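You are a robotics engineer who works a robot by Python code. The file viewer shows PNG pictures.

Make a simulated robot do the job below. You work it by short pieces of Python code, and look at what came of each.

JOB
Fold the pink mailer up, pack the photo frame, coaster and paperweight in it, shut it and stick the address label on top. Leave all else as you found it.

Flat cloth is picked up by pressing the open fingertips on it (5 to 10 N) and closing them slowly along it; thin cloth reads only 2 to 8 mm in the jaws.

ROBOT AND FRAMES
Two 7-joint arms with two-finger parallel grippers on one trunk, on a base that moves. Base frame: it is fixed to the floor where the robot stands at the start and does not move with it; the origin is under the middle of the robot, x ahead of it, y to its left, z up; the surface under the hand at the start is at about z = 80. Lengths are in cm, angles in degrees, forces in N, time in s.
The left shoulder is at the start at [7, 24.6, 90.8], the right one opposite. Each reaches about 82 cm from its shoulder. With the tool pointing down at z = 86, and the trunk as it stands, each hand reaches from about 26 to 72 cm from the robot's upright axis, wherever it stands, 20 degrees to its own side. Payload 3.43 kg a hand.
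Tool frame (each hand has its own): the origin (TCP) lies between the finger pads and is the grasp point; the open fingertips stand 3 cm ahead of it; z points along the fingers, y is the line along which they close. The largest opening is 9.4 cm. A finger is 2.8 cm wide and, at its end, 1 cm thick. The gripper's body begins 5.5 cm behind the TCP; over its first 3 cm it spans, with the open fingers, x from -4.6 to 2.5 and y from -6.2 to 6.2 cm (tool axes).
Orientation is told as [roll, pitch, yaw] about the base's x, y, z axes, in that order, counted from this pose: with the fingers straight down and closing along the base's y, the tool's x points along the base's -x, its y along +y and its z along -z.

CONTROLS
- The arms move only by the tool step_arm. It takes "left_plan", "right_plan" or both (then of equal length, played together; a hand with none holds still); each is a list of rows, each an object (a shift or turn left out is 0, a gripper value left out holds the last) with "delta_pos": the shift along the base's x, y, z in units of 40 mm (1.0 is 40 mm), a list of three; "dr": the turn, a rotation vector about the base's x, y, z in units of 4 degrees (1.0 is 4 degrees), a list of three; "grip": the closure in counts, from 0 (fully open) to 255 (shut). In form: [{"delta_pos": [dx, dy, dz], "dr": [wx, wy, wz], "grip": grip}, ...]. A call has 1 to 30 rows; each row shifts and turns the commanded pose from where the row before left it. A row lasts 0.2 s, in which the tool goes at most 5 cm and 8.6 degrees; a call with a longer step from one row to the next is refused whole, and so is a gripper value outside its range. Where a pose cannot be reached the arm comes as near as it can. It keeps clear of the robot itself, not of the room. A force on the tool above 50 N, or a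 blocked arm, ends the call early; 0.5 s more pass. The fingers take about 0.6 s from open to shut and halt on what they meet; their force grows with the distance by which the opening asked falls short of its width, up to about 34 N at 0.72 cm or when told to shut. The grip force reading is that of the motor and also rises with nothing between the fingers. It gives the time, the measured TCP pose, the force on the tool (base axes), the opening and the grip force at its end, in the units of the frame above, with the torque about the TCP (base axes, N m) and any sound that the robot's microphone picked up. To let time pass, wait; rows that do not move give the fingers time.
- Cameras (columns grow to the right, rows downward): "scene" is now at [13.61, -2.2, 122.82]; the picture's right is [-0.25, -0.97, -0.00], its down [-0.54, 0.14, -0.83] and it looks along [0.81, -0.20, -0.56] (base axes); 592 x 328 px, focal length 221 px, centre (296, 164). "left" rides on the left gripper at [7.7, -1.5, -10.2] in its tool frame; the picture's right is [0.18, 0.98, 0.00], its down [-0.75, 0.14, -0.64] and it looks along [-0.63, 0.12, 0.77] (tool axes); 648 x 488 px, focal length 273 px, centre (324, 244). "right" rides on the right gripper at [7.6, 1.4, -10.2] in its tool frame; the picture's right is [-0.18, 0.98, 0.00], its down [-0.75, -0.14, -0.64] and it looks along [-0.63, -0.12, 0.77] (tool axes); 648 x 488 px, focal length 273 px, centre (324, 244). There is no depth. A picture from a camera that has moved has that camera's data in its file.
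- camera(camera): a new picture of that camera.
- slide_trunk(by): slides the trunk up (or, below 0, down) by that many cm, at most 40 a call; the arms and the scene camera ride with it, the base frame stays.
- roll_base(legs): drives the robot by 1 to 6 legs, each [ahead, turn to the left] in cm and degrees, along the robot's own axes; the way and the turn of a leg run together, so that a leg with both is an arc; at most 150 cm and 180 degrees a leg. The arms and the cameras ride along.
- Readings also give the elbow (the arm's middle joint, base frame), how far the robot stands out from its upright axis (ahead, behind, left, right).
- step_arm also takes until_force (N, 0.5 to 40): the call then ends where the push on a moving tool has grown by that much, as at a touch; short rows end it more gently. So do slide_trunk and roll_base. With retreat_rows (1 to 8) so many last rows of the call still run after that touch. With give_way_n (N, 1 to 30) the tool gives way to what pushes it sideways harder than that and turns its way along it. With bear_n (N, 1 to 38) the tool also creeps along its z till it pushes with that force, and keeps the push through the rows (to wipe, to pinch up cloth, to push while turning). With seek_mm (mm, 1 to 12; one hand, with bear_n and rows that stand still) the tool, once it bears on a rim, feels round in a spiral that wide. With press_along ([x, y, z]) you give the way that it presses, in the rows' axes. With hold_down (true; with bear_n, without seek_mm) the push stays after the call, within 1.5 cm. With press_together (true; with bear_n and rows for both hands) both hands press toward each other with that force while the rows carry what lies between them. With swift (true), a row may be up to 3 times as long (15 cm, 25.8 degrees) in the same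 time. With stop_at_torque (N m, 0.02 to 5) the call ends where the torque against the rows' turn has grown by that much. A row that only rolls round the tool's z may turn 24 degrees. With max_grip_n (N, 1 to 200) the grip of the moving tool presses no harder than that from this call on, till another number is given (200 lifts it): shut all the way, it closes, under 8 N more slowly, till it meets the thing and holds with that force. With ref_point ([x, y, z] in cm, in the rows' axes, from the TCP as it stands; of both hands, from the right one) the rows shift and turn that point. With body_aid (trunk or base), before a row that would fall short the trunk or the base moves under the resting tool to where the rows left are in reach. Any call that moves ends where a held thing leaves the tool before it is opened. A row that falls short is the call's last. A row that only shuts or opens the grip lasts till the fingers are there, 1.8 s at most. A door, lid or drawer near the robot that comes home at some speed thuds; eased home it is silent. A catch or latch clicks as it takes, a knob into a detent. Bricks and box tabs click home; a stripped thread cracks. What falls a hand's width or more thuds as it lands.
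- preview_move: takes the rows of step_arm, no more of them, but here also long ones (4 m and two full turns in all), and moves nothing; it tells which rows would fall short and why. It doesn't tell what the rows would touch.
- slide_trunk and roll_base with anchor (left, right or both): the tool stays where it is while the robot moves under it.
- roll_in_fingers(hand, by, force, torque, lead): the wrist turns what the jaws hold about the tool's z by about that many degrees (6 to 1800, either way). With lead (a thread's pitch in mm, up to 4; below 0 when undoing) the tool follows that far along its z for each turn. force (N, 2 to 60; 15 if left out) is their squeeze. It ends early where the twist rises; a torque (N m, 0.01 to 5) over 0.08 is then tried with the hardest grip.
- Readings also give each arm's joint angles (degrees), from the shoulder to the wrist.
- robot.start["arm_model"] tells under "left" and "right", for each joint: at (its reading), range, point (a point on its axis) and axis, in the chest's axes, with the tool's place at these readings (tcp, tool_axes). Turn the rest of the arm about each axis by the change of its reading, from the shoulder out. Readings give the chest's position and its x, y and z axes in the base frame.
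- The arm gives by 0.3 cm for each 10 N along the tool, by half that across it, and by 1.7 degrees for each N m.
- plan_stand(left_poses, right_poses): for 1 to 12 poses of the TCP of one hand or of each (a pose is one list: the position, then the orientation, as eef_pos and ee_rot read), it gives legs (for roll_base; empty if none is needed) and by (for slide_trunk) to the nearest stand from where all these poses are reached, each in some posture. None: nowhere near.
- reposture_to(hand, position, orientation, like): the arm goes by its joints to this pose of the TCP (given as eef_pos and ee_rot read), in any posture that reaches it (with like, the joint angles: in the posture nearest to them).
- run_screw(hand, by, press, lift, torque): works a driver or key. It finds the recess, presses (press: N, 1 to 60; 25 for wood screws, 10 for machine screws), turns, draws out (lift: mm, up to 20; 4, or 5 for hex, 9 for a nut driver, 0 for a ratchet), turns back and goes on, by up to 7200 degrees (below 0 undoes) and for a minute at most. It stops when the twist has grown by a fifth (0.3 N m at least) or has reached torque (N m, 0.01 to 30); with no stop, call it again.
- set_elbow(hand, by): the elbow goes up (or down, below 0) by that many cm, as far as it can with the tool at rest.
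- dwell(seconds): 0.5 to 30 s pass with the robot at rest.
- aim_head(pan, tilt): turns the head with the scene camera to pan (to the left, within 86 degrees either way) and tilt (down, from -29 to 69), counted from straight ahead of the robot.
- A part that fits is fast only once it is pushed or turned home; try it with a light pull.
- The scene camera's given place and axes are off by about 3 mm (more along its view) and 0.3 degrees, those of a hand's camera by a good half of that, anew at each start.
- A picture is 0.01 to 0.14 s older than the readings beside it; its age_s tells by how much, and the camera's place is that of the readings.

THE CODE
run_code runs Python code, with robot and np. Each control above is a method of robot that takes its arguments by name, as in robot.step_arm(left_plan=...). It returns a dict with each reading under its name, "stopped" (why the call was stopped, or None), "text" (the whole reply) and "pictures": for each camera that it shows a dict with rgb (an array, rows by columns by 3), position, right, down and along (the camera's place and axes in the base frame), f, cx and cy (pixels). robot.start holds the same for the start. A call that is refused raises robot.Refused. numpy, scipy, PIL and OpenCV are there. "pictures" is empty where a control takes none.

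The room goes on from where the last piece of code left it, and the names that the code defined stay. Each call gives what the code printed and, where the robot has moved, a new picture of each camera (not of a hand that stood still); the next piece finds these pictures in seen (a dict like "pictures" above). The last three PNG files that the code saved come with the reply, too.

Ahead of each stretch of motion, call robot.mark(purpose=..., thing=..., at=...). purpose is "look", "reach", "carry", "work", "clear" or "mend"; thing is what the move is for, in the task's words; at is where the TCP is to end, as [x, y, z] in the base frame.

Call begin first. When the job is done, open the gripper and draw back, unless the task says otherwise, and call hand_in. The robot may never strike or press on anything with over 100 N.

Request:
begin()

```text
The code runs in /workdir/runs/start0.
t: 0.0
left_eef_pos: [42.52, -2.86, 107.44]
left_ee_rot: [-0.4, -0.2, 0.4]
left_contact_force: [-0.2, -0.1, 0.2]
left_torque: [-0.05, -0.02, 0.01]
left_gripper_width: 9.41
left_finger_force: 0.1
left_joint angles: [145.6, 1.9, 72.7, 59.9, 94.5, 135.4, -172.5]
left_elbow: [24.17, 22.81, 114.13]
right_eef_pos: [42.37, -39.83, 110.93]
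right_ee_rot: [0.0, -0.1, 0.1]
right_contact_force: [0.5, 0.6, 0.6]
right_torque: [0.04, 0.03, 0.01]
right_gripper_width: 9.41
right_finger_force: 0.0
right_joint angles: [169.6, -4.2, -33.6, 69.1, 57.4, -131.4, 17.6]
right_elbow: [14.76, -24.23, 119.02]
trunk travel left (down, up): [-48.8, 35.2]
robot x, y, heading: [-0.28, -0.01, -0.2]
stands out: [47.8, 27.2, 30.9, 46.0]
chest position: [-0.02, 0.02, 90.73]
chest axes: [[1.0, 0.0, -0.0001], [0.0, 1.0, 0.0001], [0.0001, -0.0001, 1.0]]
head pan, tilt: [-14.3, 33.8]
at 0 s; pictures: scene, right, left
```

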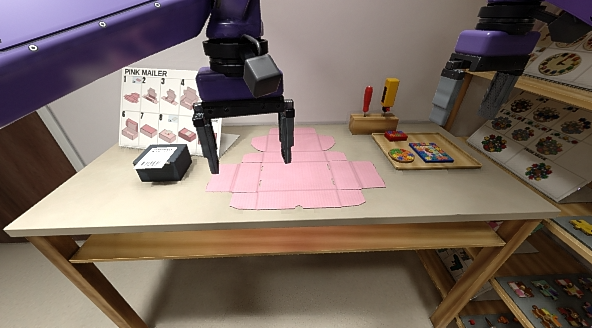

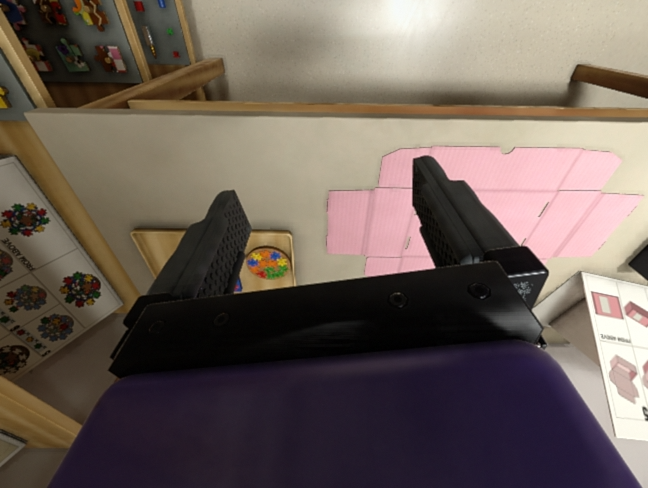

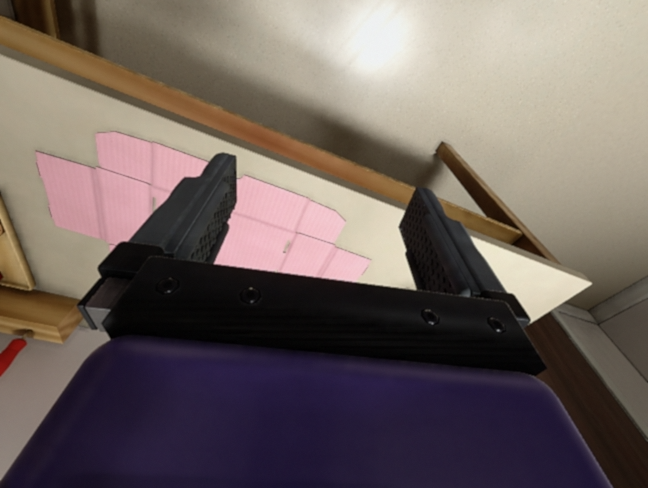

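```python
from PIL import Image
import os
print(os.getcwd())
print(robot.start.keys())
P=robot.start['pictures']
for k,v in P.items():
    print(k,{a:(b if a!='rgb' else b.shape) for a,b in v.items()})
def crop(pic,box,s,name):
    im=Image.fromarray(np.asarray(pic['rgb']).astype(np.uint8)).crop(box)
    im=im.resize((int(im.width*s),int(im.height*s)),Image.LANCZOS); im.save(name)
crop(P['scene'],(100,55,260,195),7,'a.png')
crop(P['scene'],(190,110,400,220),6,'b.png')
crop(P['scene'],(330,65,490,185),7,'c.png')
print(robot.start['arm_model'])
print(robot.start['text'])
```

```text
/workdir/runs/start0
dict_keys(['stopped', 'text', 't', 'left_eef_pos', 'left_ee_rot', 'left_contact_force', 'left_torque', 'left_gripper_width', 'left_finger_force', 'left_joint angles', 'left_elbow', 'right_eef_pos', 'right_ee_rot', 'right_contact_force', 'right_torque', 'right_gripper_width', 'right_finger_force', 'right_joint angles', 'right_elbow', 'trunk travel left (down, up)', 'robot x, y, heading', 'stands out', 'chest position', 'chest axes', 'head pan, tilt', 'pictures', 'arm_model'])
scene {'position': array([ 13.61,  -2.2 , 122.82]), 'right': array([-2.467e-01, -9.691e-01, -1.000e-04]), 'down': array([-0.5389,  0.1373, -0.8311]), 'along': array([ 0.8054, -0.205 , -0.5561]), 'f': 220.9, 'cx': 296.0, 'cy': 164.0, 'age_s': 0.049, 'rgb': (328, 592, 3)}
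right {'position': array([ 34.61, -38.41, 121.23]), 'right': array([0.1845, 0.9828, 0.0014]), 'down': array([ 0.7526, -0.1421,  0.643 ]), 'along': array([ 0.6321, -0.1175, -0.7659]), 'f': 273.3, 'cx': 324.0, 'cy': 244.0, 'age_s': 0.026, 'rgb': (488, 648, 3)}
left {'position': array([ 34.78,  -4.34, 117.58]), 'right': array([-0.191 ,  0.9815, -0.0085]), 'down': array([0.7503, 0.1516, 0.6434]), 'along': array([ 0.6328,  0.1165, -0.7654]), 'f': 273.3, 'cx': 324.0, 'cy': 244.0, 'age_s': 0.023, 'rgb': (488, 648, 3)}
{'left': {'at': [145.57, 1.94, 72.72, 59.86, 94.5, 135.35, -172.46], 'range': [[-66.0, 170.0], [-23.0, 147.0], [-147.0, 147.0], [2.0, 144.0], [-164.0, 164.0], [-164.0, 164.0], [-172.0, 172.0]], 'point': [[6.99, 17.72, 0.01], [6.99, 24.64, 0.0], [11.9, 24.93, 7.17], [24.13, 22.79, 23.46], [30.66, 15.65, 28.91], [42.29, -2.73, 35.55], [42.31, -2.78, 30.05]], 'axis': [[0.0, -1.0, 0.0001], [-0.8249, 0.0001, 0.5653], [-0.565, -0.034, -0.8244], [0.782, 0.2969, -0.5481], [-0.5115, 0.8082, -0.2919], [0.1048, 0.8634, 0.4934], [-0.0038, 0.0083, 1.0]], 'slides': [False, False, False, False, False, False, False], 'tcp': [42.36, -2.89, 16.55], 'tool_axes': [[-1.0, -0.0081, -0.0037], [-0.0081, 0.9999, -0.0083], [0.0038, -0.0083, -1.0]]}, 'right': {'at': [169.6, -4.17, -33.61, 69.13, 57.4, -131.41, 17.57], 'range': [[-66.0, 170.0], [-23.0, 147.0], [-147.0, 147.0], [2.0, 144.0], [-164.0, 164.0], [-164.0, 164.0], [-172.0, 172.0]], 'point': [[6.99, -17.7, 0.01], [6.99, -24.62, 0.01], [8.55, -23.98, 8.53], [14.65, -24.15, 28.09], [23.23, -28.6, 33.56], [42.25, -39.74, 39.15], [42.25, -39.75, 33.65]], 'axis': [[0.0, -1.0, 0.0001], [0.9836, 0.0, -0.1804], [0.1799, 0.0729, 0.981], [0.5335, 0.8306, -0.1595], [0.8363, -0.4899, 0.2461], [0.2616, -0.8256, -0.4999], [0.0002, -0.0003, -1.0]],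 'slides': [False, False, False, False, False, False, False], 'tcp': [42.25, -39.75, 20.15], 'tool_axes': [[-1.0, 0.0, -0.0002], [0.0, 1.0, -0.0002], [0.0002, -0.0003, -1.0]]}}
t: 0.0
left_eef_pos: [42.52, -2.86, 107.44]
left_ee_rot: [-0.4, -0.2, 0.4]
left_contact_force: [-0.2, -0.1, 0.2]
left_torque: [-0.05, -0.02, 0.01]
left_gripper_width: 9.41
left_finger_force: 0.1
left_joint angles: [145.6, 1.9, 72.7, 59.9, 94.5, 135.4, -172.5]
left_elbow: [24.17, 22.81, 114.13]
right_eef_pos: [42.37, -39.83, 110.93]
right_ee_rot: [0.0, -0.1, 0.1]
right_contact_force: [0.5, 0.6, 0.6]
right_torque: [0.04, 0.03, 0.01]
right_gripper_width: 9.41
right_finger_force: 0.0
right_joint angles: [169.6, -4.2, -33.6, 69.1, 57.4, -131.4, 17.6]
right_elbow: [14.76, -24.23, 119.02]
trunk travel left (down, up): [-48.8, 35.2]
robot x, y, heading: [-0.28, -0.01, -0.2]
stands out: [47.8, 27.2, 30.9, 46.0]
chest position: [-0.02, 0.02, 90.73]
chest axes: [[1.0, 0.0, -0.0001], [0.0, 1.0, 0.0001], [0.0001, -0.0001, 1.0]]
head pan, tilt: [-14.3, 33.8]
at 0 s; pictures: a.png, b.png, c.png
```

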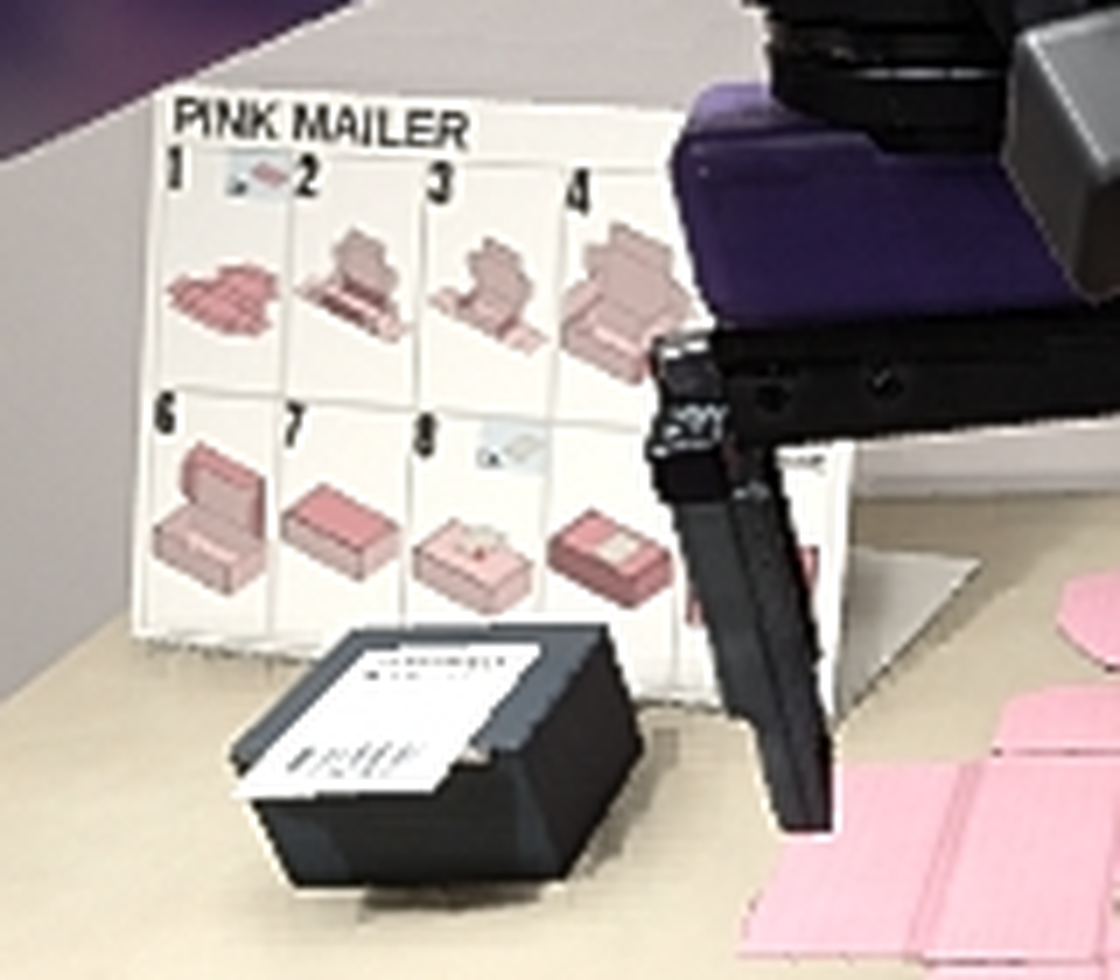

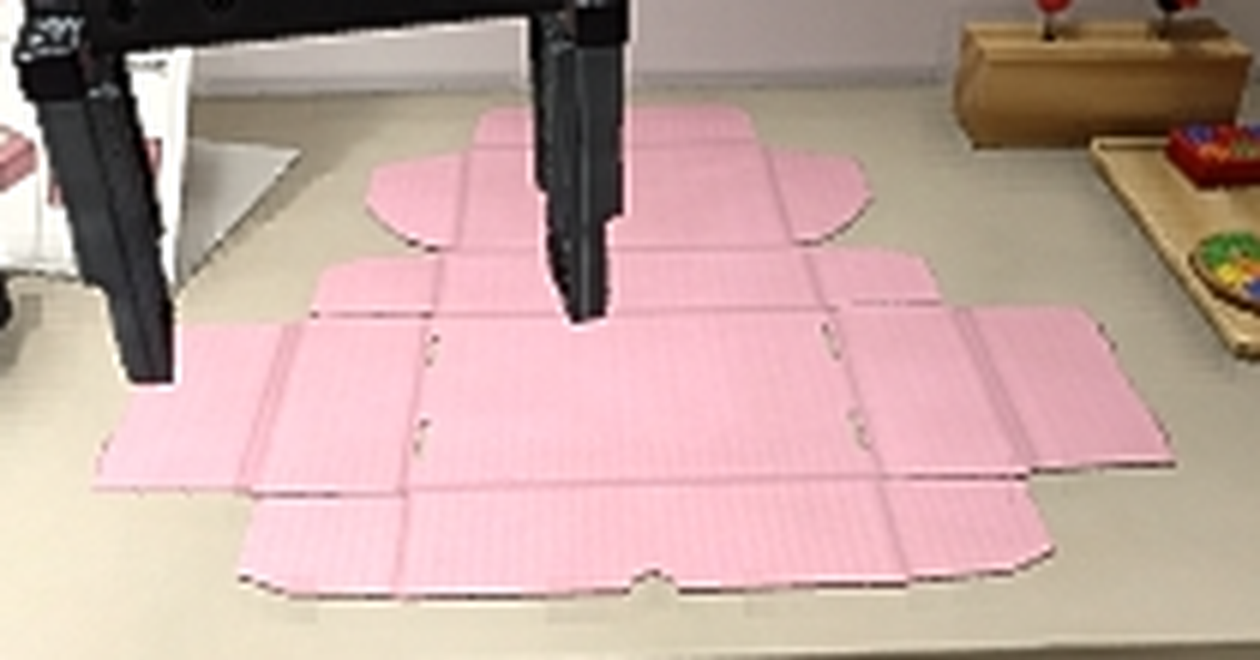

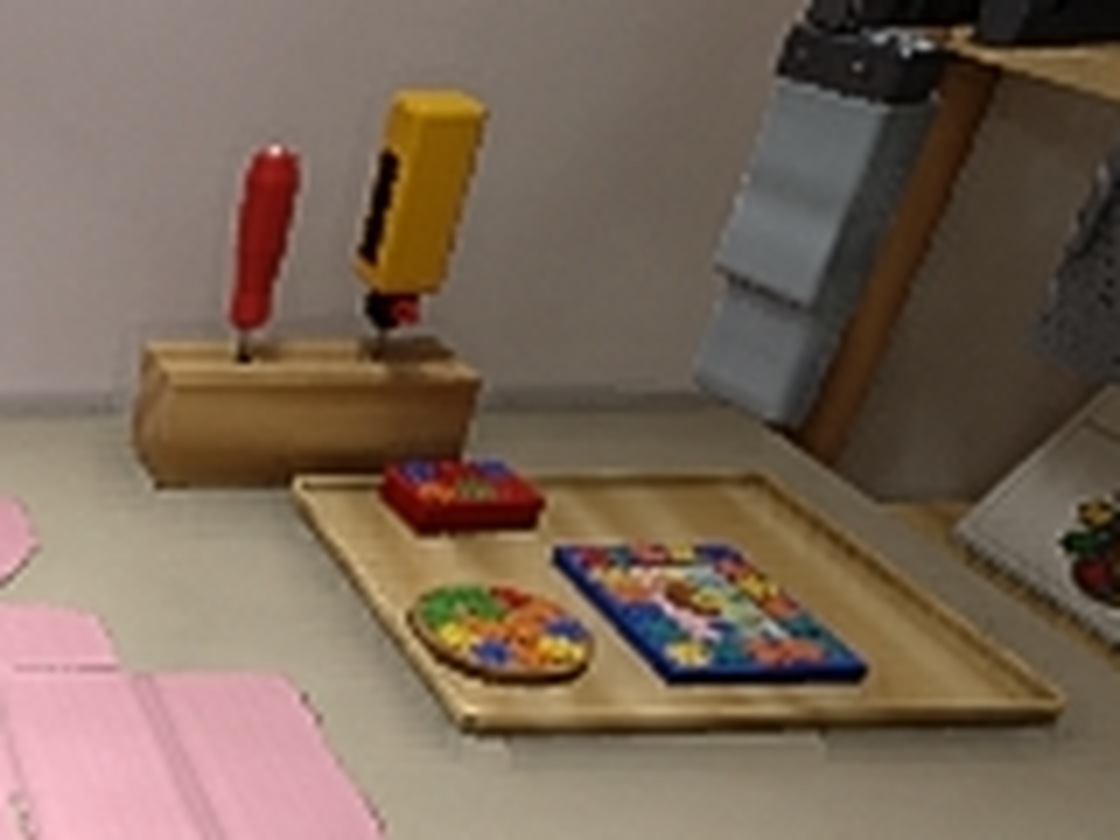

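```python
import cv2
from PIL import ImageDraw
from scipy.spatial.transform import Rotation as Rot
def proj(pic,X):
    X=np.asarray(X,float)-pic['position']
    z=X@pic['along']
    return np.stack([pic['cx']+pic['f']*(X@pic['right'])/z, pic['cy']+pic['f']*(X@pic['down'])/z],-1)
def ray(pic,u,v):
    d=pic['along']+pic['right']*(u-pic['cx'])/pic['f']+pic['down']*(v-pic['cy'])/pic['f']
    return d/np.linalg.norm(d)
def onz(pic,u,v,z=80):
    d=ray(pic,u,v); return pic['position']+d*(z-pic['position'][2])/d[2]
def tri(*obs):
    A=np.zeros((3,3));b=np.zeros(3)
    for pic,u,v in obs:
        d=ray(pic,u,v);M=np.eye(3)-np.outer(d,d);A+=M;b+=M@pic['position']
    X=np.linalg.solve(A,b)
    return X,[np.round(proj(p,X)-[u,v],1) for p,u,v in obs]
def top(pic,xr,yr,z=80,s=15,name=None,grid=5):
    xs=np.arange(xr[1],xr[0],-1/s); ys=np.arange(yr[1],yr[0],-1/s)
    Xg,Yg=np.meshgrid(xs,ys,indexing='ij')
    uv=proj(pic,np.stack([Xg,Yg,np.full_like(Xg,z)],-1)).astype(np.float32)
    im=cv2.remap(np.asarray(pic['rgb']).astype(np.uint8),uv[...,0]-0.5,uv[...,1]-0.5,cv2.INTER_CUBIC)
    im=Image.fromarray(im);d=ImageDraw.Draw(im)
    if grid:
        for x in np.arange(np.ceil(xr[0]/grid)*grid,xr[1],grid):
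            for y in np.arange(np.ceil(yr[0]/grid)*grid,yr[1],grid):
                u=(yr[1]-y)*s;v=(xr[1]-x)*s
                d.line([u-3,v,u+3,v],fill=(0,0,255));d.line([u,v-3,u,v+3],fill=(0,0,255))
            d.text((2,(xr[1]-x)*s-5),'%g'%x,fill=(255,0,0))
        for y in np.arange(np.ceil(yr[0]/grid)*grid,yr[1],grid):
            d.text(((yr[1]-y)*s-8,2),'%g'%y,fill=(255,0,0))
    if name: im.save(name)
    return im
top(P['scene'],(35,105),(-70,40),s=12,name='a.png')
top(P['right'],(35,105),(-70,40),s=12,name='b.png')
top(P['left'],(35,105),(-70,40),s=12,name='c.png')
```

```text
at 0 s; pictures: a.png, b.png, c.png
```

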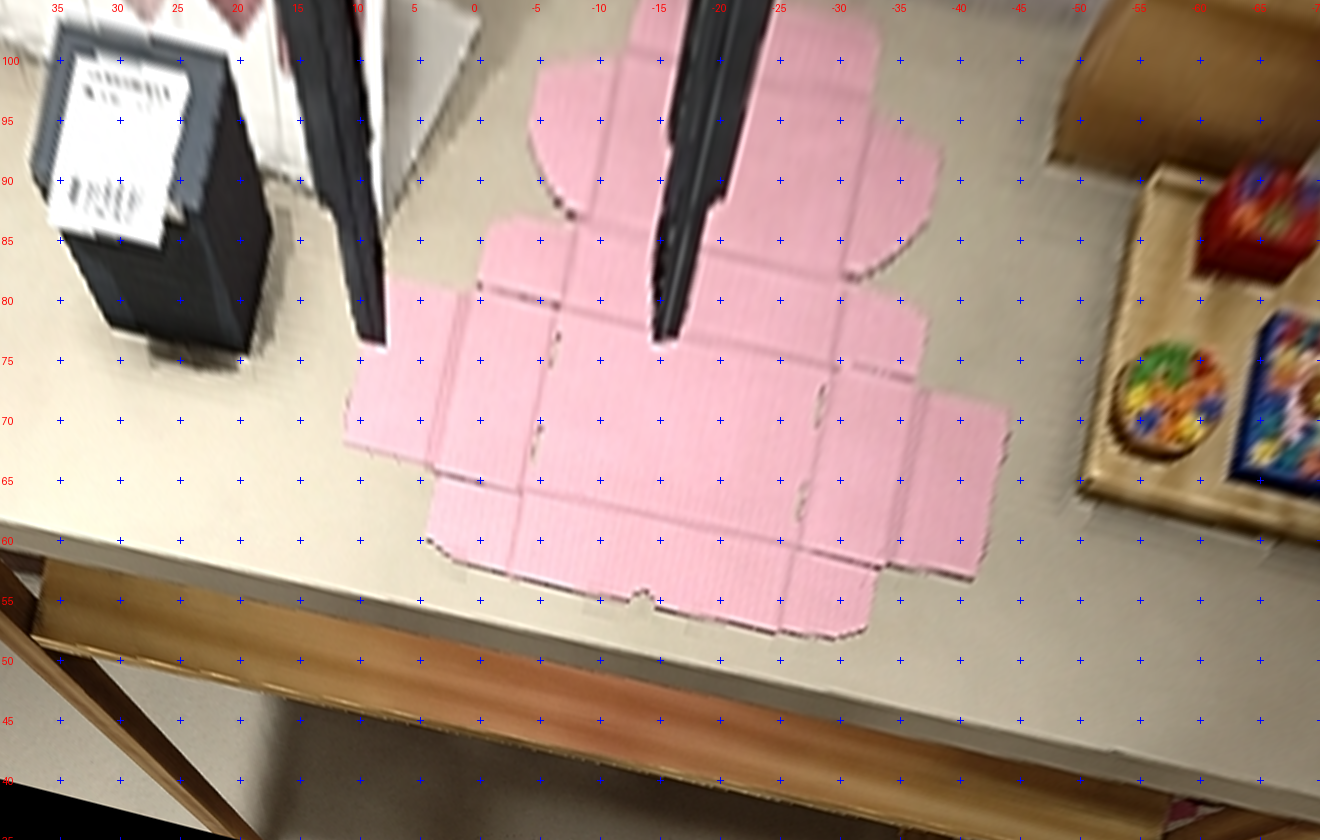

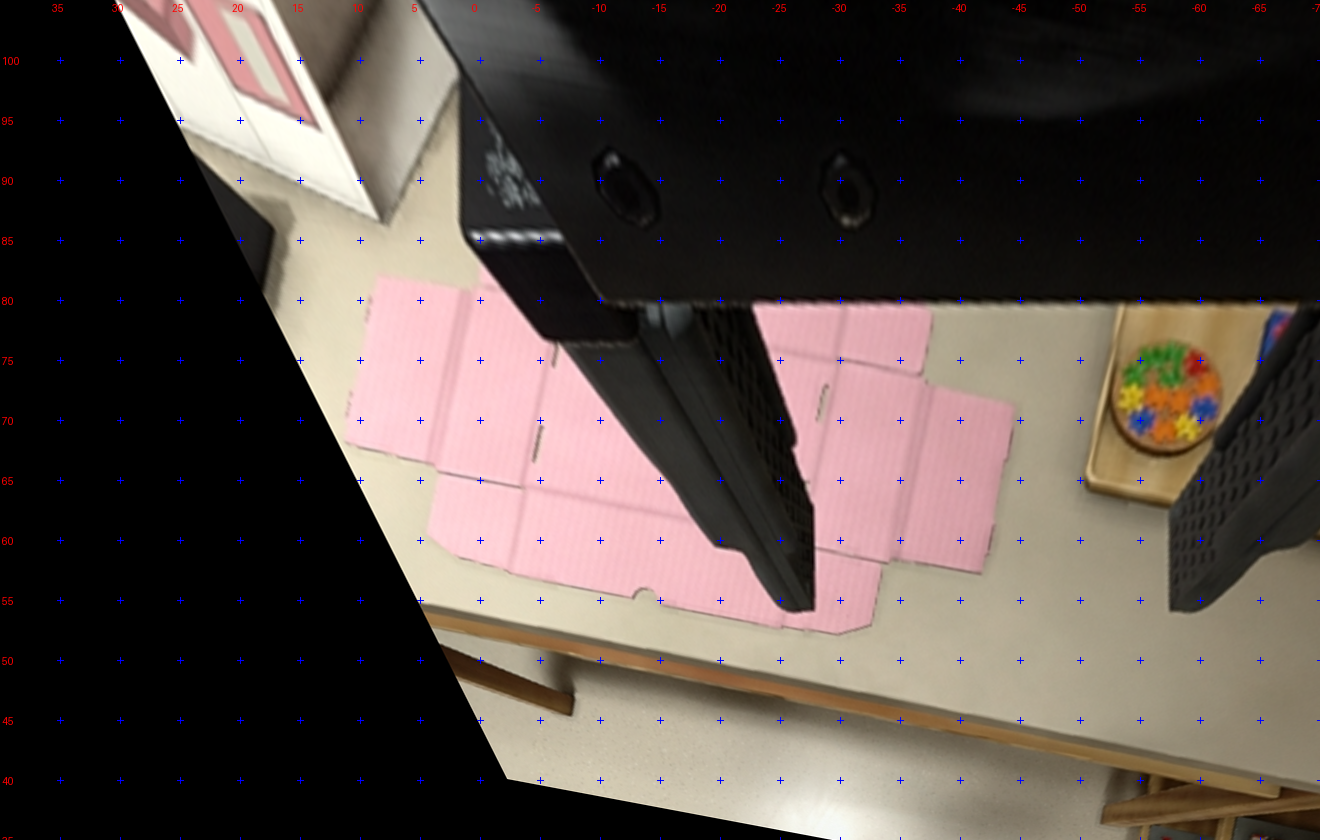

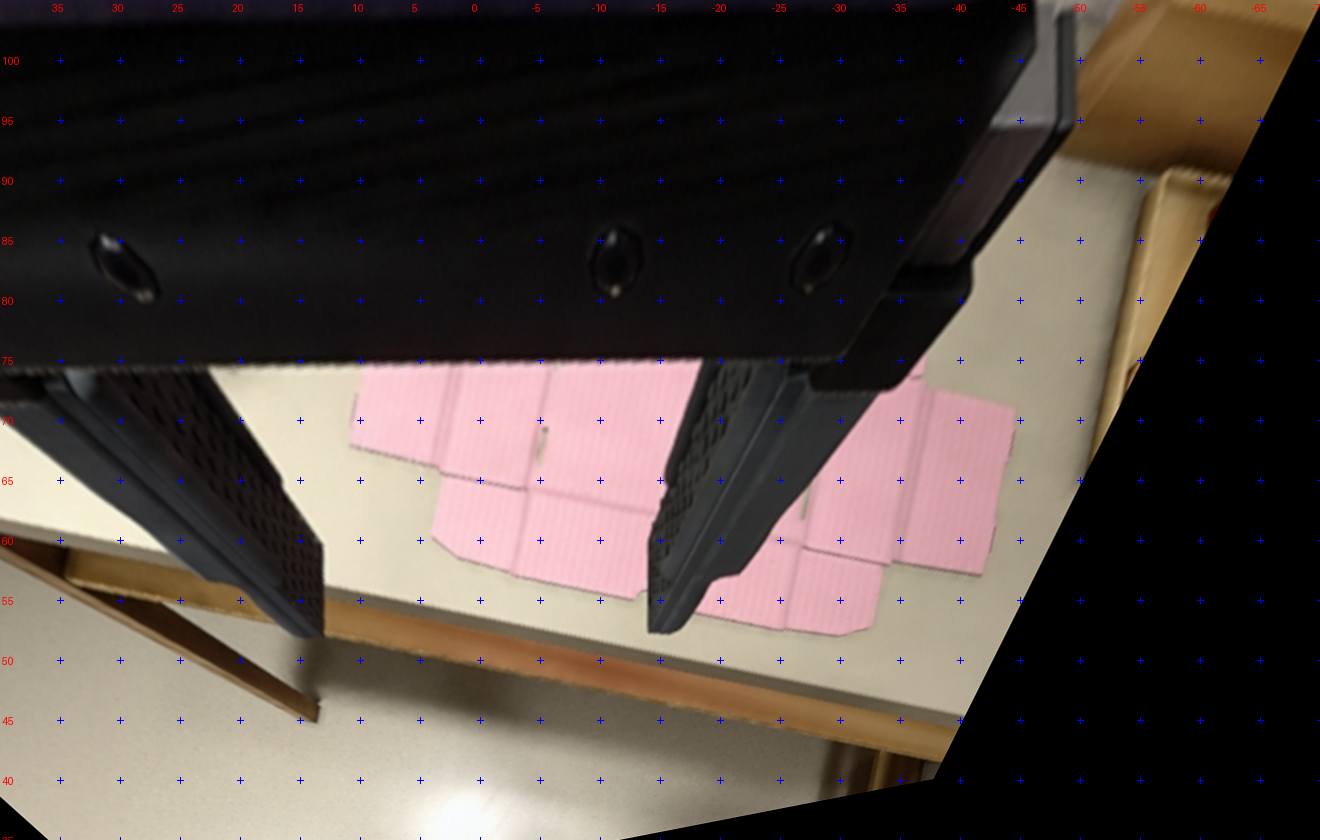

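```python
crop(P['right'],(315,130,648,290),4.5,'a.png')
crop(P['left'],(20,115,385,290),4,'b.png')
crop(P['right'],(540,255,648,450),6,'c.png')
```

```text
at 0 s; pictures: a.png, b.png, c.png
```

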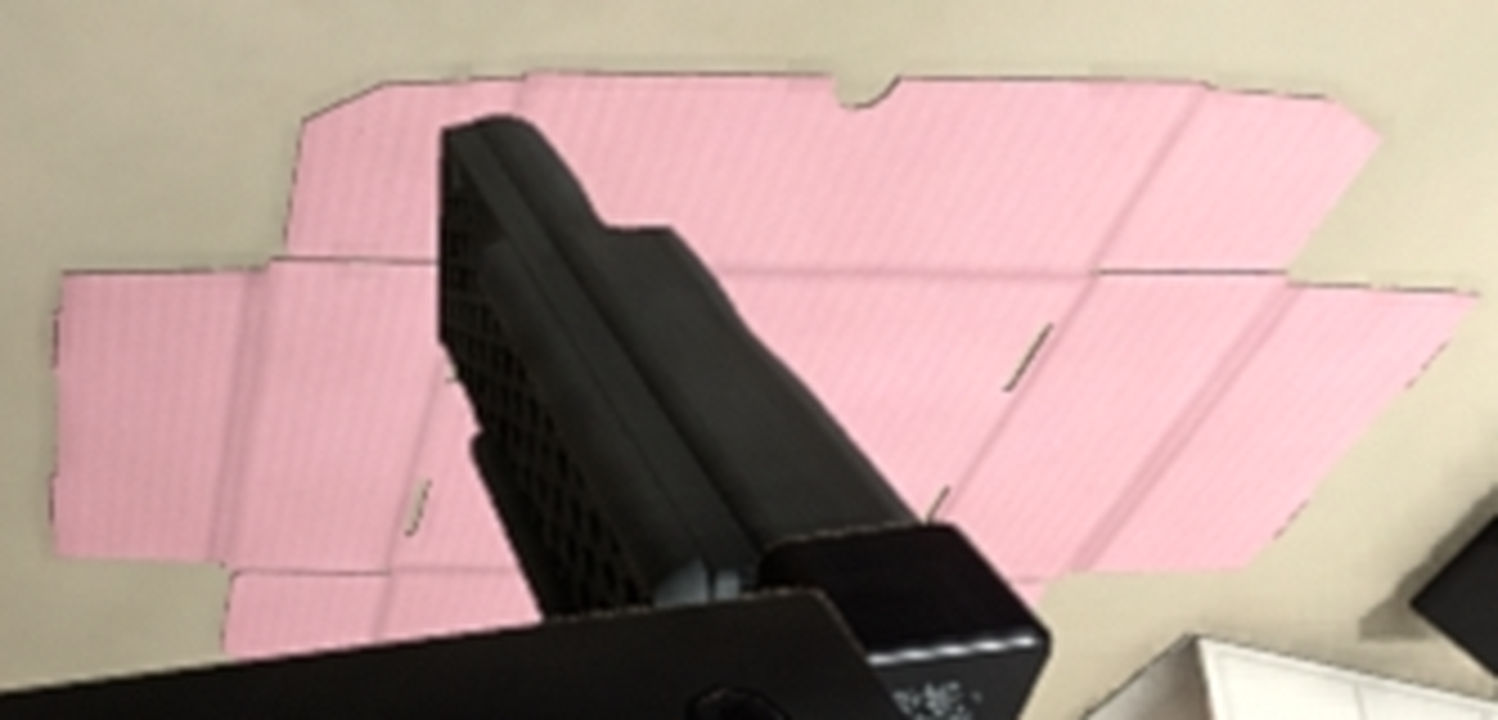

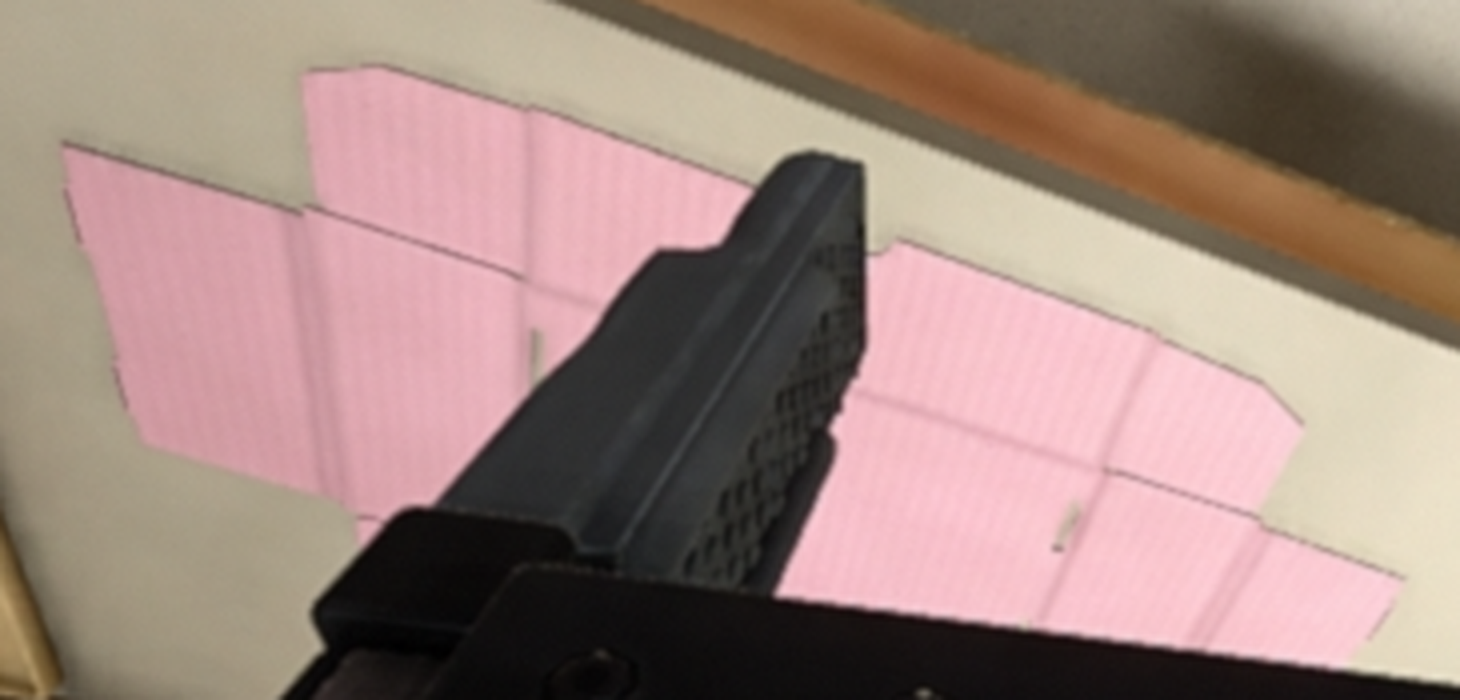

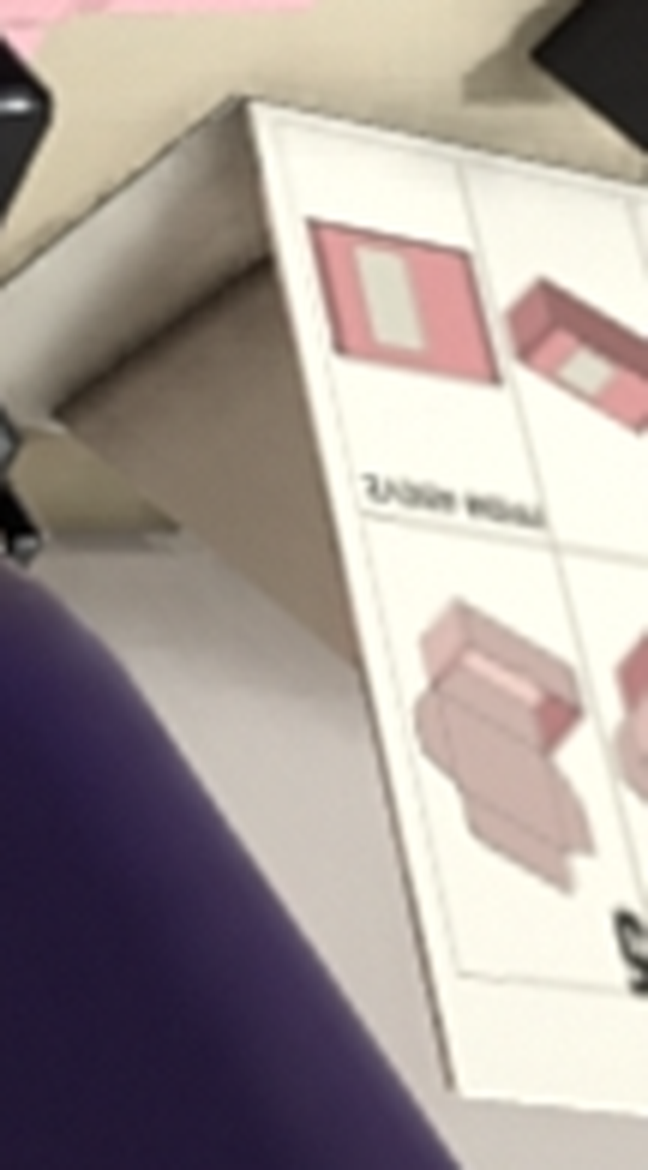

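```python
S,Rr,L=P['scene'],P['right'],P['left']
pts={
'Rinner_front':[(Rr,329.0,190.2),(L,35.75,150.75),(S,385.8,187)],
'Rinner_back':[(Rr,327.2,253.3),(L,55.75,225.75),(S,370.8,161.3)],
'Rear_a':[(Rr,382.3,157.1),(L,95.5,133.25),(S,365.8,201.3)],
'Rear_b':[(Rr,400.1,149.1),(L,114.5,131.25),(S,358.7,205)],
'notchL':[(Rr,515,147.3),(L,245,175),(S,295,208.3)],
'Linner_front':[(Rr,643.4,195.6),(L,371.5,259.5),(S,205.5,191.3)],
'Lear_a':[(Rr,622.1,160.4),(L,345.75,221.25),(S,229.7,205.8)],
'Lear_b':[(Rr,610.6,152.2),(L,335.5,210.5),(S,238,209)],
'baseFL':[(Rr,559,190.7),(L,297,232.5),(S,258,191.8)],
'baseFR':[(L,151.75,184.5),(S,336.7,189.3)],
'Rside_top_front':[(Rr,315+271/4.5,130+259/4.5),(L,20+304/4,115+206/4),(S,190+1030/6,110+476/6)],
'Lside_top_front':[(Rr,315+1287/4.5,130+272/4.5),(L,20+1262/4,115+520/4),(S,190+250/6,110+494/6)],
}
for k,o in pts.items():
    X,e=tri(*o); print(k,np.round(X,2),e, 'RL', np.round(tri(*o[:2])[0],2))
```

```text
Rinner_front [ 57.21 -41.7   79.74] [array([ 0.2, -0.3]), array([2.1, 0.4]), array([ 0.7, -0.4])] RL [ 57.08 -41.72  80.01]
Rinner_back [ 71.13 -44.56  79.86] [array([-0.1, -0.7]), array([1.3, 0.3]), array([ 0.4, -0.4])] RL [ 70.97 -44.53  80.11]
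Rear_a [ 52.96 -32.54  79.82] [array([ 0. , -0.6]), array([1.5, 0.8]), array([ 0.6, -0.3])] RL [ 52.88 -32.58  80.02]
Rear_b [ 52.11 -29.85  79.91] [array([-0.2, -0.9]), array([1.5, 0.7]), array([ 0.4, -0.4])] RL [ 52.05 -29.88  80.15]
notchL [ 55.16 -12.6   79.85] [array([-0.1, -0.4]), array([0.8, 0.5]), array([ 0.4, -0.2])] RL [ 55.1  -12.69  80.  ]
Linner_front [68.1  11.17 79.95] [array([-0.2, -0.4]), array([1. , 1.1]), array([0.8, 0.2])] RL [67.83 10.84 80.19]
Lear_a [60.36  4.3  79.97] [array([-0.6, -0.7]), array([1.5, 0.8]), array([ 0.8, -0.3])] RL [60.12  3.94 80.37]
Lear_b [58.75  2.16 79.75] [array([-0.3, -0.5]), array([1.5, 0.8]), array([ 0.9, -0.1])] RL [58.54  1.85 80.09]
baseFL [64.21 -3.62 80.08] [array([-0.4, -0.7]), array([0.5, 0.3]), array([ 0.2, -0.3])] RL [64.12 -3.71 80.28]
baseFR [ 58.98 -26.2   80.57] [array([ 0.9, -0.1]), array([ 0.3, -0.2])] RL [ 58.98 -26.2   80.57]
Rside_top_front [ 58.04 -34.    79.82] [array([-0.1, -0.7]), array([1.9, 0.4]), array([ 0.6, -0.6])] RL [ 57.92 -34.02  80.14]
Lside_top_front [65.84  3.71 79.88] [array([0.1, 0.2]), array([1.2, 0.5]), array([0.8, 0.2])] RL [65.6   3.44 80.11]
at 0 s; pictures: none, as the robot has not moved
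```

```python
a=np.array([57.15,-41.71]);b=np.array([68.0,11.05])
d=b-a;print(np.linalg.norm(d),np.degrees(np.arctan2(-d[0],d[1])))
def Rz(deg): return Rot.from_euler('z',deg,degrees=True).as_matrix()
BOX={'o':np.array([69.45,-16.7,0.]),'yaw':-11.6}
def W(u,v,z): return BOX['o']+Rz(BOX['yaw'])@np.array([u,v,z],float)
def B(X): return Rz(BOX['yaw']).T@(np.asarray(X,float)-BOX['o'])
def Wv(u,v,z): return Rz(BOX['yaw'])@np.array([u,v,z],float)
def Bv(X): return Rz(BOX['yaw']).T@np.asarray(X,float)
def topb(pic,ur,vr,z=80,s=15,name=None,grid=5):
    xs=np.arange(ur[1],ur[0],-1/s); ys=np.arange(vr[1],vr[0],-1/s)
    Xg,Yg=np.meshgrid(xs,ys,indexing='ij')
    Pw=np.stack([Xg,Yg,np.full_like(Xg,z)],-1)@Rz(BOX['yaw']).T+BOX['o']
    uv=proj(pic,Pw).astype(np.float32)
    im=cv2.remap(np.asarray(pic['rgb']).astype(np.uint8),uv[...,0]-0.5,uv[...,1]-0.5,cv2.INTER_CUBIC)
    im=Image.fromarray(im);d=ImageDraw.Draw(im)
    if grid:
        for x in np.arange(np.ceil(ur[0]/grid)*grid,ur[1],grid):
            for y in np.arange(np.ceil(vr[0]/grid)*grid,vr[1],grid):
                u=(vr[1]-y)*s;v=(ur[1]-x)*s
                d.line([u-3,v,u+3,v],fill=(0,0,255));d.line([u,v-3,u,v+3],fill=(0,0,255))
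            d.text((2,(ur[1]-x)*s-5),'%g'%x,fill=(255,0,0))
        for y in np.arange(np.ceil(vr[0]/grid)*grid,vr[1],grid):
            d.text(((vr[1]-y)*s-8,2),'%g'%y,fill=(255,0,0))
    if name: im.save(name)
    return im
topb(S,(-22,45),(-32,32),s=20,name='a.png')
topb(Rr,(-22,15),(-32,32),s=20,name='b.png')
# finger outline on the plane x_tool=1.4 from the right hand camera
def Rtool(rpy): return Rot.from_euler('xyz',rpy,degrees=True).as_matrix()@np.diag([-1.,1,-1])
R0=Rtool(robot.start['right_ee_rot']);p0=np.array(robot.start['right_eef_pos'])
s=60
ys=np.arange(-9,9,1/s);zs=np.arange(4,-8,-1/s)
Zg,Yg=np.meshgrid(zs,ys,indexing='ij')
Pw=np.stack([np.full_like(Zg,1.4),Yg,Zg],-1)@R0.T+p0
uv=proj(Rr,Pw).astype(np.float32)
im=cv2.remap(Rr['rgb'].astype(np.uint8),uv[...,0]-.5,uv[...,1]-.5,cv2.INTER_CUBIC)
im=Image.fromarray((255*(im/255.)**0.55).astype(np.uint8));d=ImageDraw.Draw(im)
for y in range(-9,9):
    for z in range(-8,5):
        u=(y+9)*s;v=(4-z)*s;d.line([u-3,v,u+3,v],fill=(255,0,0));d.line([u,v-3,u,v+3],fill=(255,0,0))
        if y==0:d.text((u+4,v),str(z),fill=(255,0,0))
    d.text(((y+9)*s,2),str(y),fill=(255,0,0))
im.save('c.png')
```

```text
53.86408915037922 -11.62076398306124
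at 0 s; pictures: a.png, b.png, c.png
```

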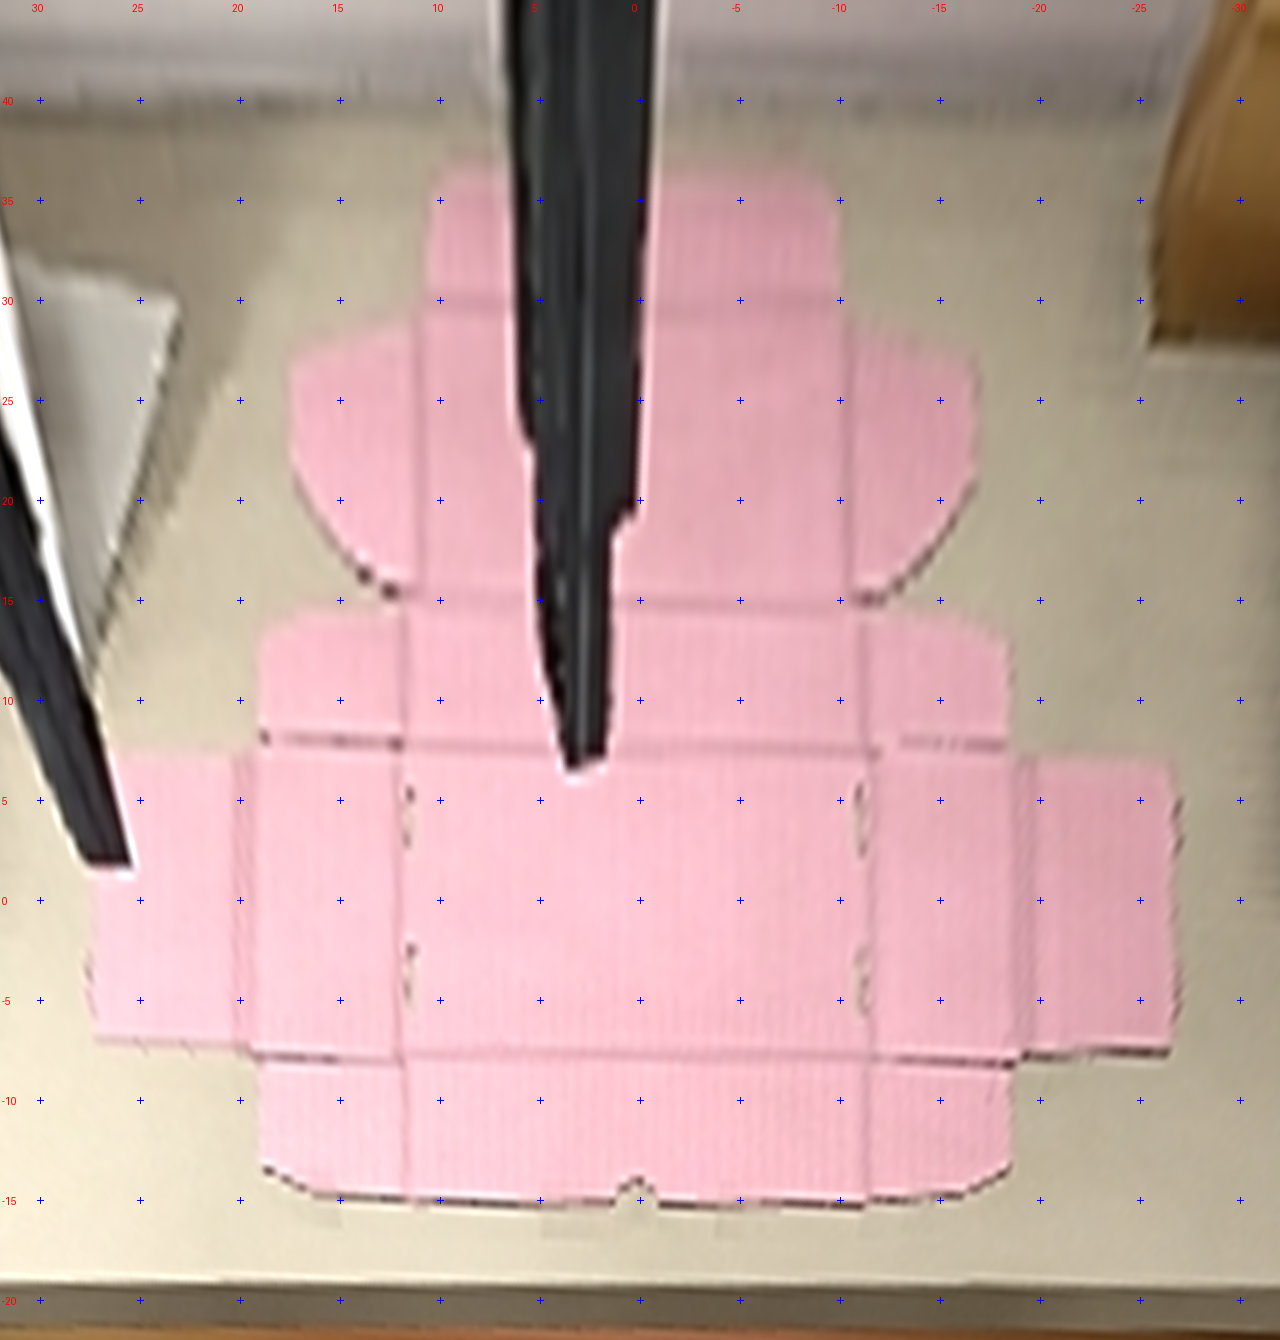

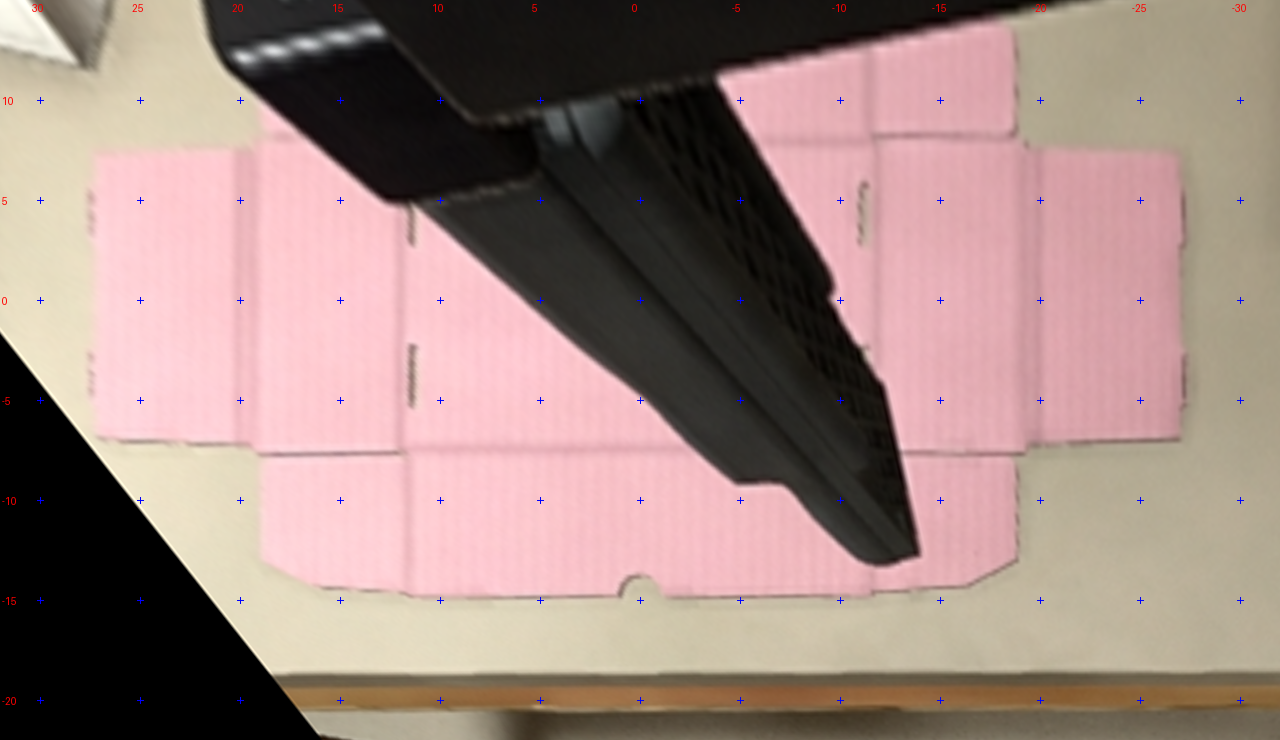

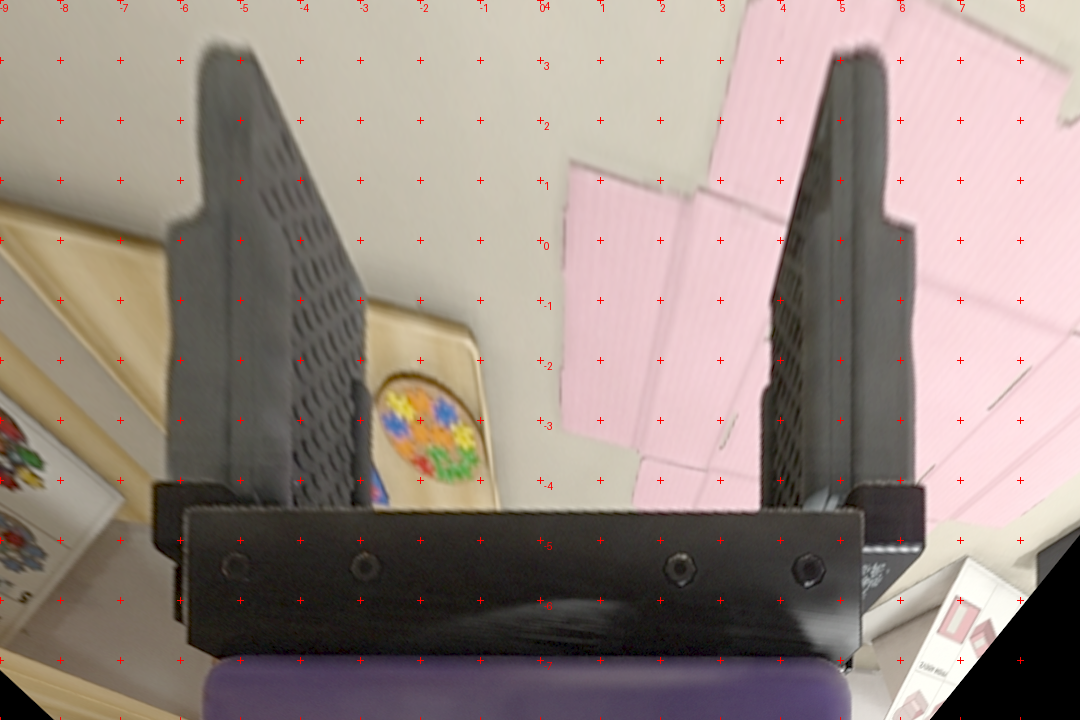

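```python
from scipy.optimize import least_squares
AM=robot.start['arm_model']
def fk(h,q):
    m=AM[h];R=np.eye(3);t=np.zeros(3);pts=[]
    for i in range(7):
        a=np.array(m['axis'][i]);a/=np.linalg.norm(a);p=np.array(m['point'][i])
        pts.append(R@p+t)
        Ri=Rot.from_rotvec(a*np.radians(q[i]-m['at'][i])).as_matrix()
        t=R@(p-Ri@p)+t;R=R@Ri
    return R@np.array(m['tcp'])+t, R@np.array(m['tool_axes']).T, np.array(pts)
def ik(h,p,R,q0,w=0.002):
    rg=np.array(AM[h]['range']);q0=np.clip(q0,rg[:,0]+.01,rg[:,1]-.01)
    def f(q):
        pp,RR,_=fk(h,q)
        return np.r_[pp-p,np.degrees(Rot.from_matrix(RR@R.T).as_rotvec())*0.3,w*(q-q0)]
    r=least_squares(f,q0,bounds=(rg[:,0],rg[:,1]),max_nfev=60)
    e=f(r.x);return r.x,np.linalg.norm(e[:3]),np.linalg.norm(e[3:6])/0.3
def ori(yaw=0,lu=0,lv=0):
    """tool axes in the box frame: yaw about z, then the hand's top leans by lu toward +u and lv toward +v"""
    return Rot.from_rotvec(np.radians([-lv,lu,0])).as_matrix()@Rz(yaw)@np.diag([-1.,1,-1])
def iks(h,p,R,n=14,seed=0):
    rg=np.array(AM[h]['range']);rs=np.random.RandomState(seed);out=[]
    for i in range(n):
        q0=rs.uniform(rg[:,0],rg[:,1])*0.7+0.3*rg.mean(1)
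        q,e1,e2=ik(h,p,R,q0)
        if e1<0.1 and e2<0.5: out.append((np.min(np.minimum(q-rg[:,0],rg[:,1]-q)),q))
    out.sort(key=lambda a:-a[0]);return out
np.set_printoptions(precision=2,suppress=True,linewidth=160)
print(fk('left',AM['right']['at'])[0],fk('right',AM['right']['at'])[0])
D=50
for zc in (100,115):
  for h,pb,yw in (('right',(-10,-6,83),90),('left',(0,6,83),-90),('right',(0,-22,83),0),('right',(11,-14,83),0)):
    p=np.array([D+pb[0],pb[1],pb[2]-zc]);o=iks(h,p,ori(yw),n=10)
    print(zc,h,pb,yw)
    for m,q in o[:4]: print('   ',round(m),q.round(0),fk(h,q)[2][3].round(0))
```

```text
[42.25 39.78 20.15] [ 42.25 -39.75  20.15]
100 right (-10, -6, 83) 90
    27 [134.  22.  51. 117. 104.  69. 142.] [ 28. -33.  18.]
    27 [123.  28.  61. 117.  89.  80. 144.] [ 30. -36.  13.]
    27 [141.  16.  45. 117. -32. -62.  -7.] [ 27. -31.  21.]
    27 [141.  16.  44. 117. -31. -61.  -8.] [ 27. -30.  21.]
100 left (0, 6, 83) -90
    47 [113.  24.  66.  94. -43. -89.  -0.] [33. 34. 10.]
    45 [117.  22.  61.  94.  90.  85. 127.] [32. 33. 11.]
    43 [121.  20.  56.  94. -37. -81.  -7.] [32. 32. 13.]
    42 [121.  19.  56.  94. -37. -80.  -7.] [32. 32. 13.]
100 right (0, -22, 83) 0
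    40 [118.  49.  60. 104. -47. -93.  76.] [ 26. -45.   8.]
    37 [133.  40.  39. 104. -39. -78.  66.] [ 26. -42.  14.]
    26 [144.  24.  22. 104. -24. -63.  49.] [ 25. -35.  20.]
    25 [145.  21.  19. 104. -20. -60.  46.] [ 25. -34.  21.]
100 right (11, -14, 83) 0
    42 [114.  19.  52.  68. -31. -88.  63.] [ 34. -32.  10.]
    40 [116.  17.  48.  68. -28. -86.  61.] [ 33. -31.  11.]
    34 [121.  11.  36.  68. -17. -79.  53.] [ 33. -28.  13.]
    34 [122.  11.  36.  68. -17. -79.  53.] [ 33. -28.  13.]
115 right (-10, -6, 83) 90
    32 [108.  20.  50. 112. -68. -62.  11.] [ 34. -32.   7.]
    32 [102.  25.  56. 112. -71. -70.  14.] [ 34. -34.   4.]
    32 [102.  24.  56. 112. -71. -69.  13.] [ 34. -34.   4.]
    29 [122.   6.  36. 112. -55. -42.  -2.] [ 33. -26.  13.]
115 left (0, 6, 83) -90
    42 [ 98.  19.  59.  89. -61. -73.  -4.] [35. 32.  2.]
    40 [102.  17.  53.  89. -57. -68.  -7.] [35. 31.  4.]
    38 [104.  15.  51.  89. -55. -66.  -8.] [35. 30.  5.]
    36 [107.  13.  47.  89.  95.  62. 136.] [35. 29.  6.]
115 right (0, -22, 83) 0
    45 [113.  36.  38.  99. -58. -60.  65.] [ 30. -40.   7.]
    45 [105.  43.  50.  99. -64. -69.  70.] [ 30. -43.   4.]
    40 [124.  17.  17.  99. -34. -40.  46.] [ 32. -32.  13.]
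    36 [125.  13.  14.  99. -27. -37.  39.] [ 32. -30.  14.]
115 right (11, -14, 83) 0
    37 [ 99.  14.  47.  62. -40. -70.  56.] [ 36. -30.   3.]
    36 [100.  13.  44.  62. -38. -69.  54.] [ 36. -29.   3.]
    32 [104.   9.  36.  62. -29. -65.  50.] [ 36. -27.   4.]
    30 [105.   7.  32.  62. -25. -63.  48.] [ 36. -27.   5.]
at 0 s; pictures: none, as the robot has not moved
```

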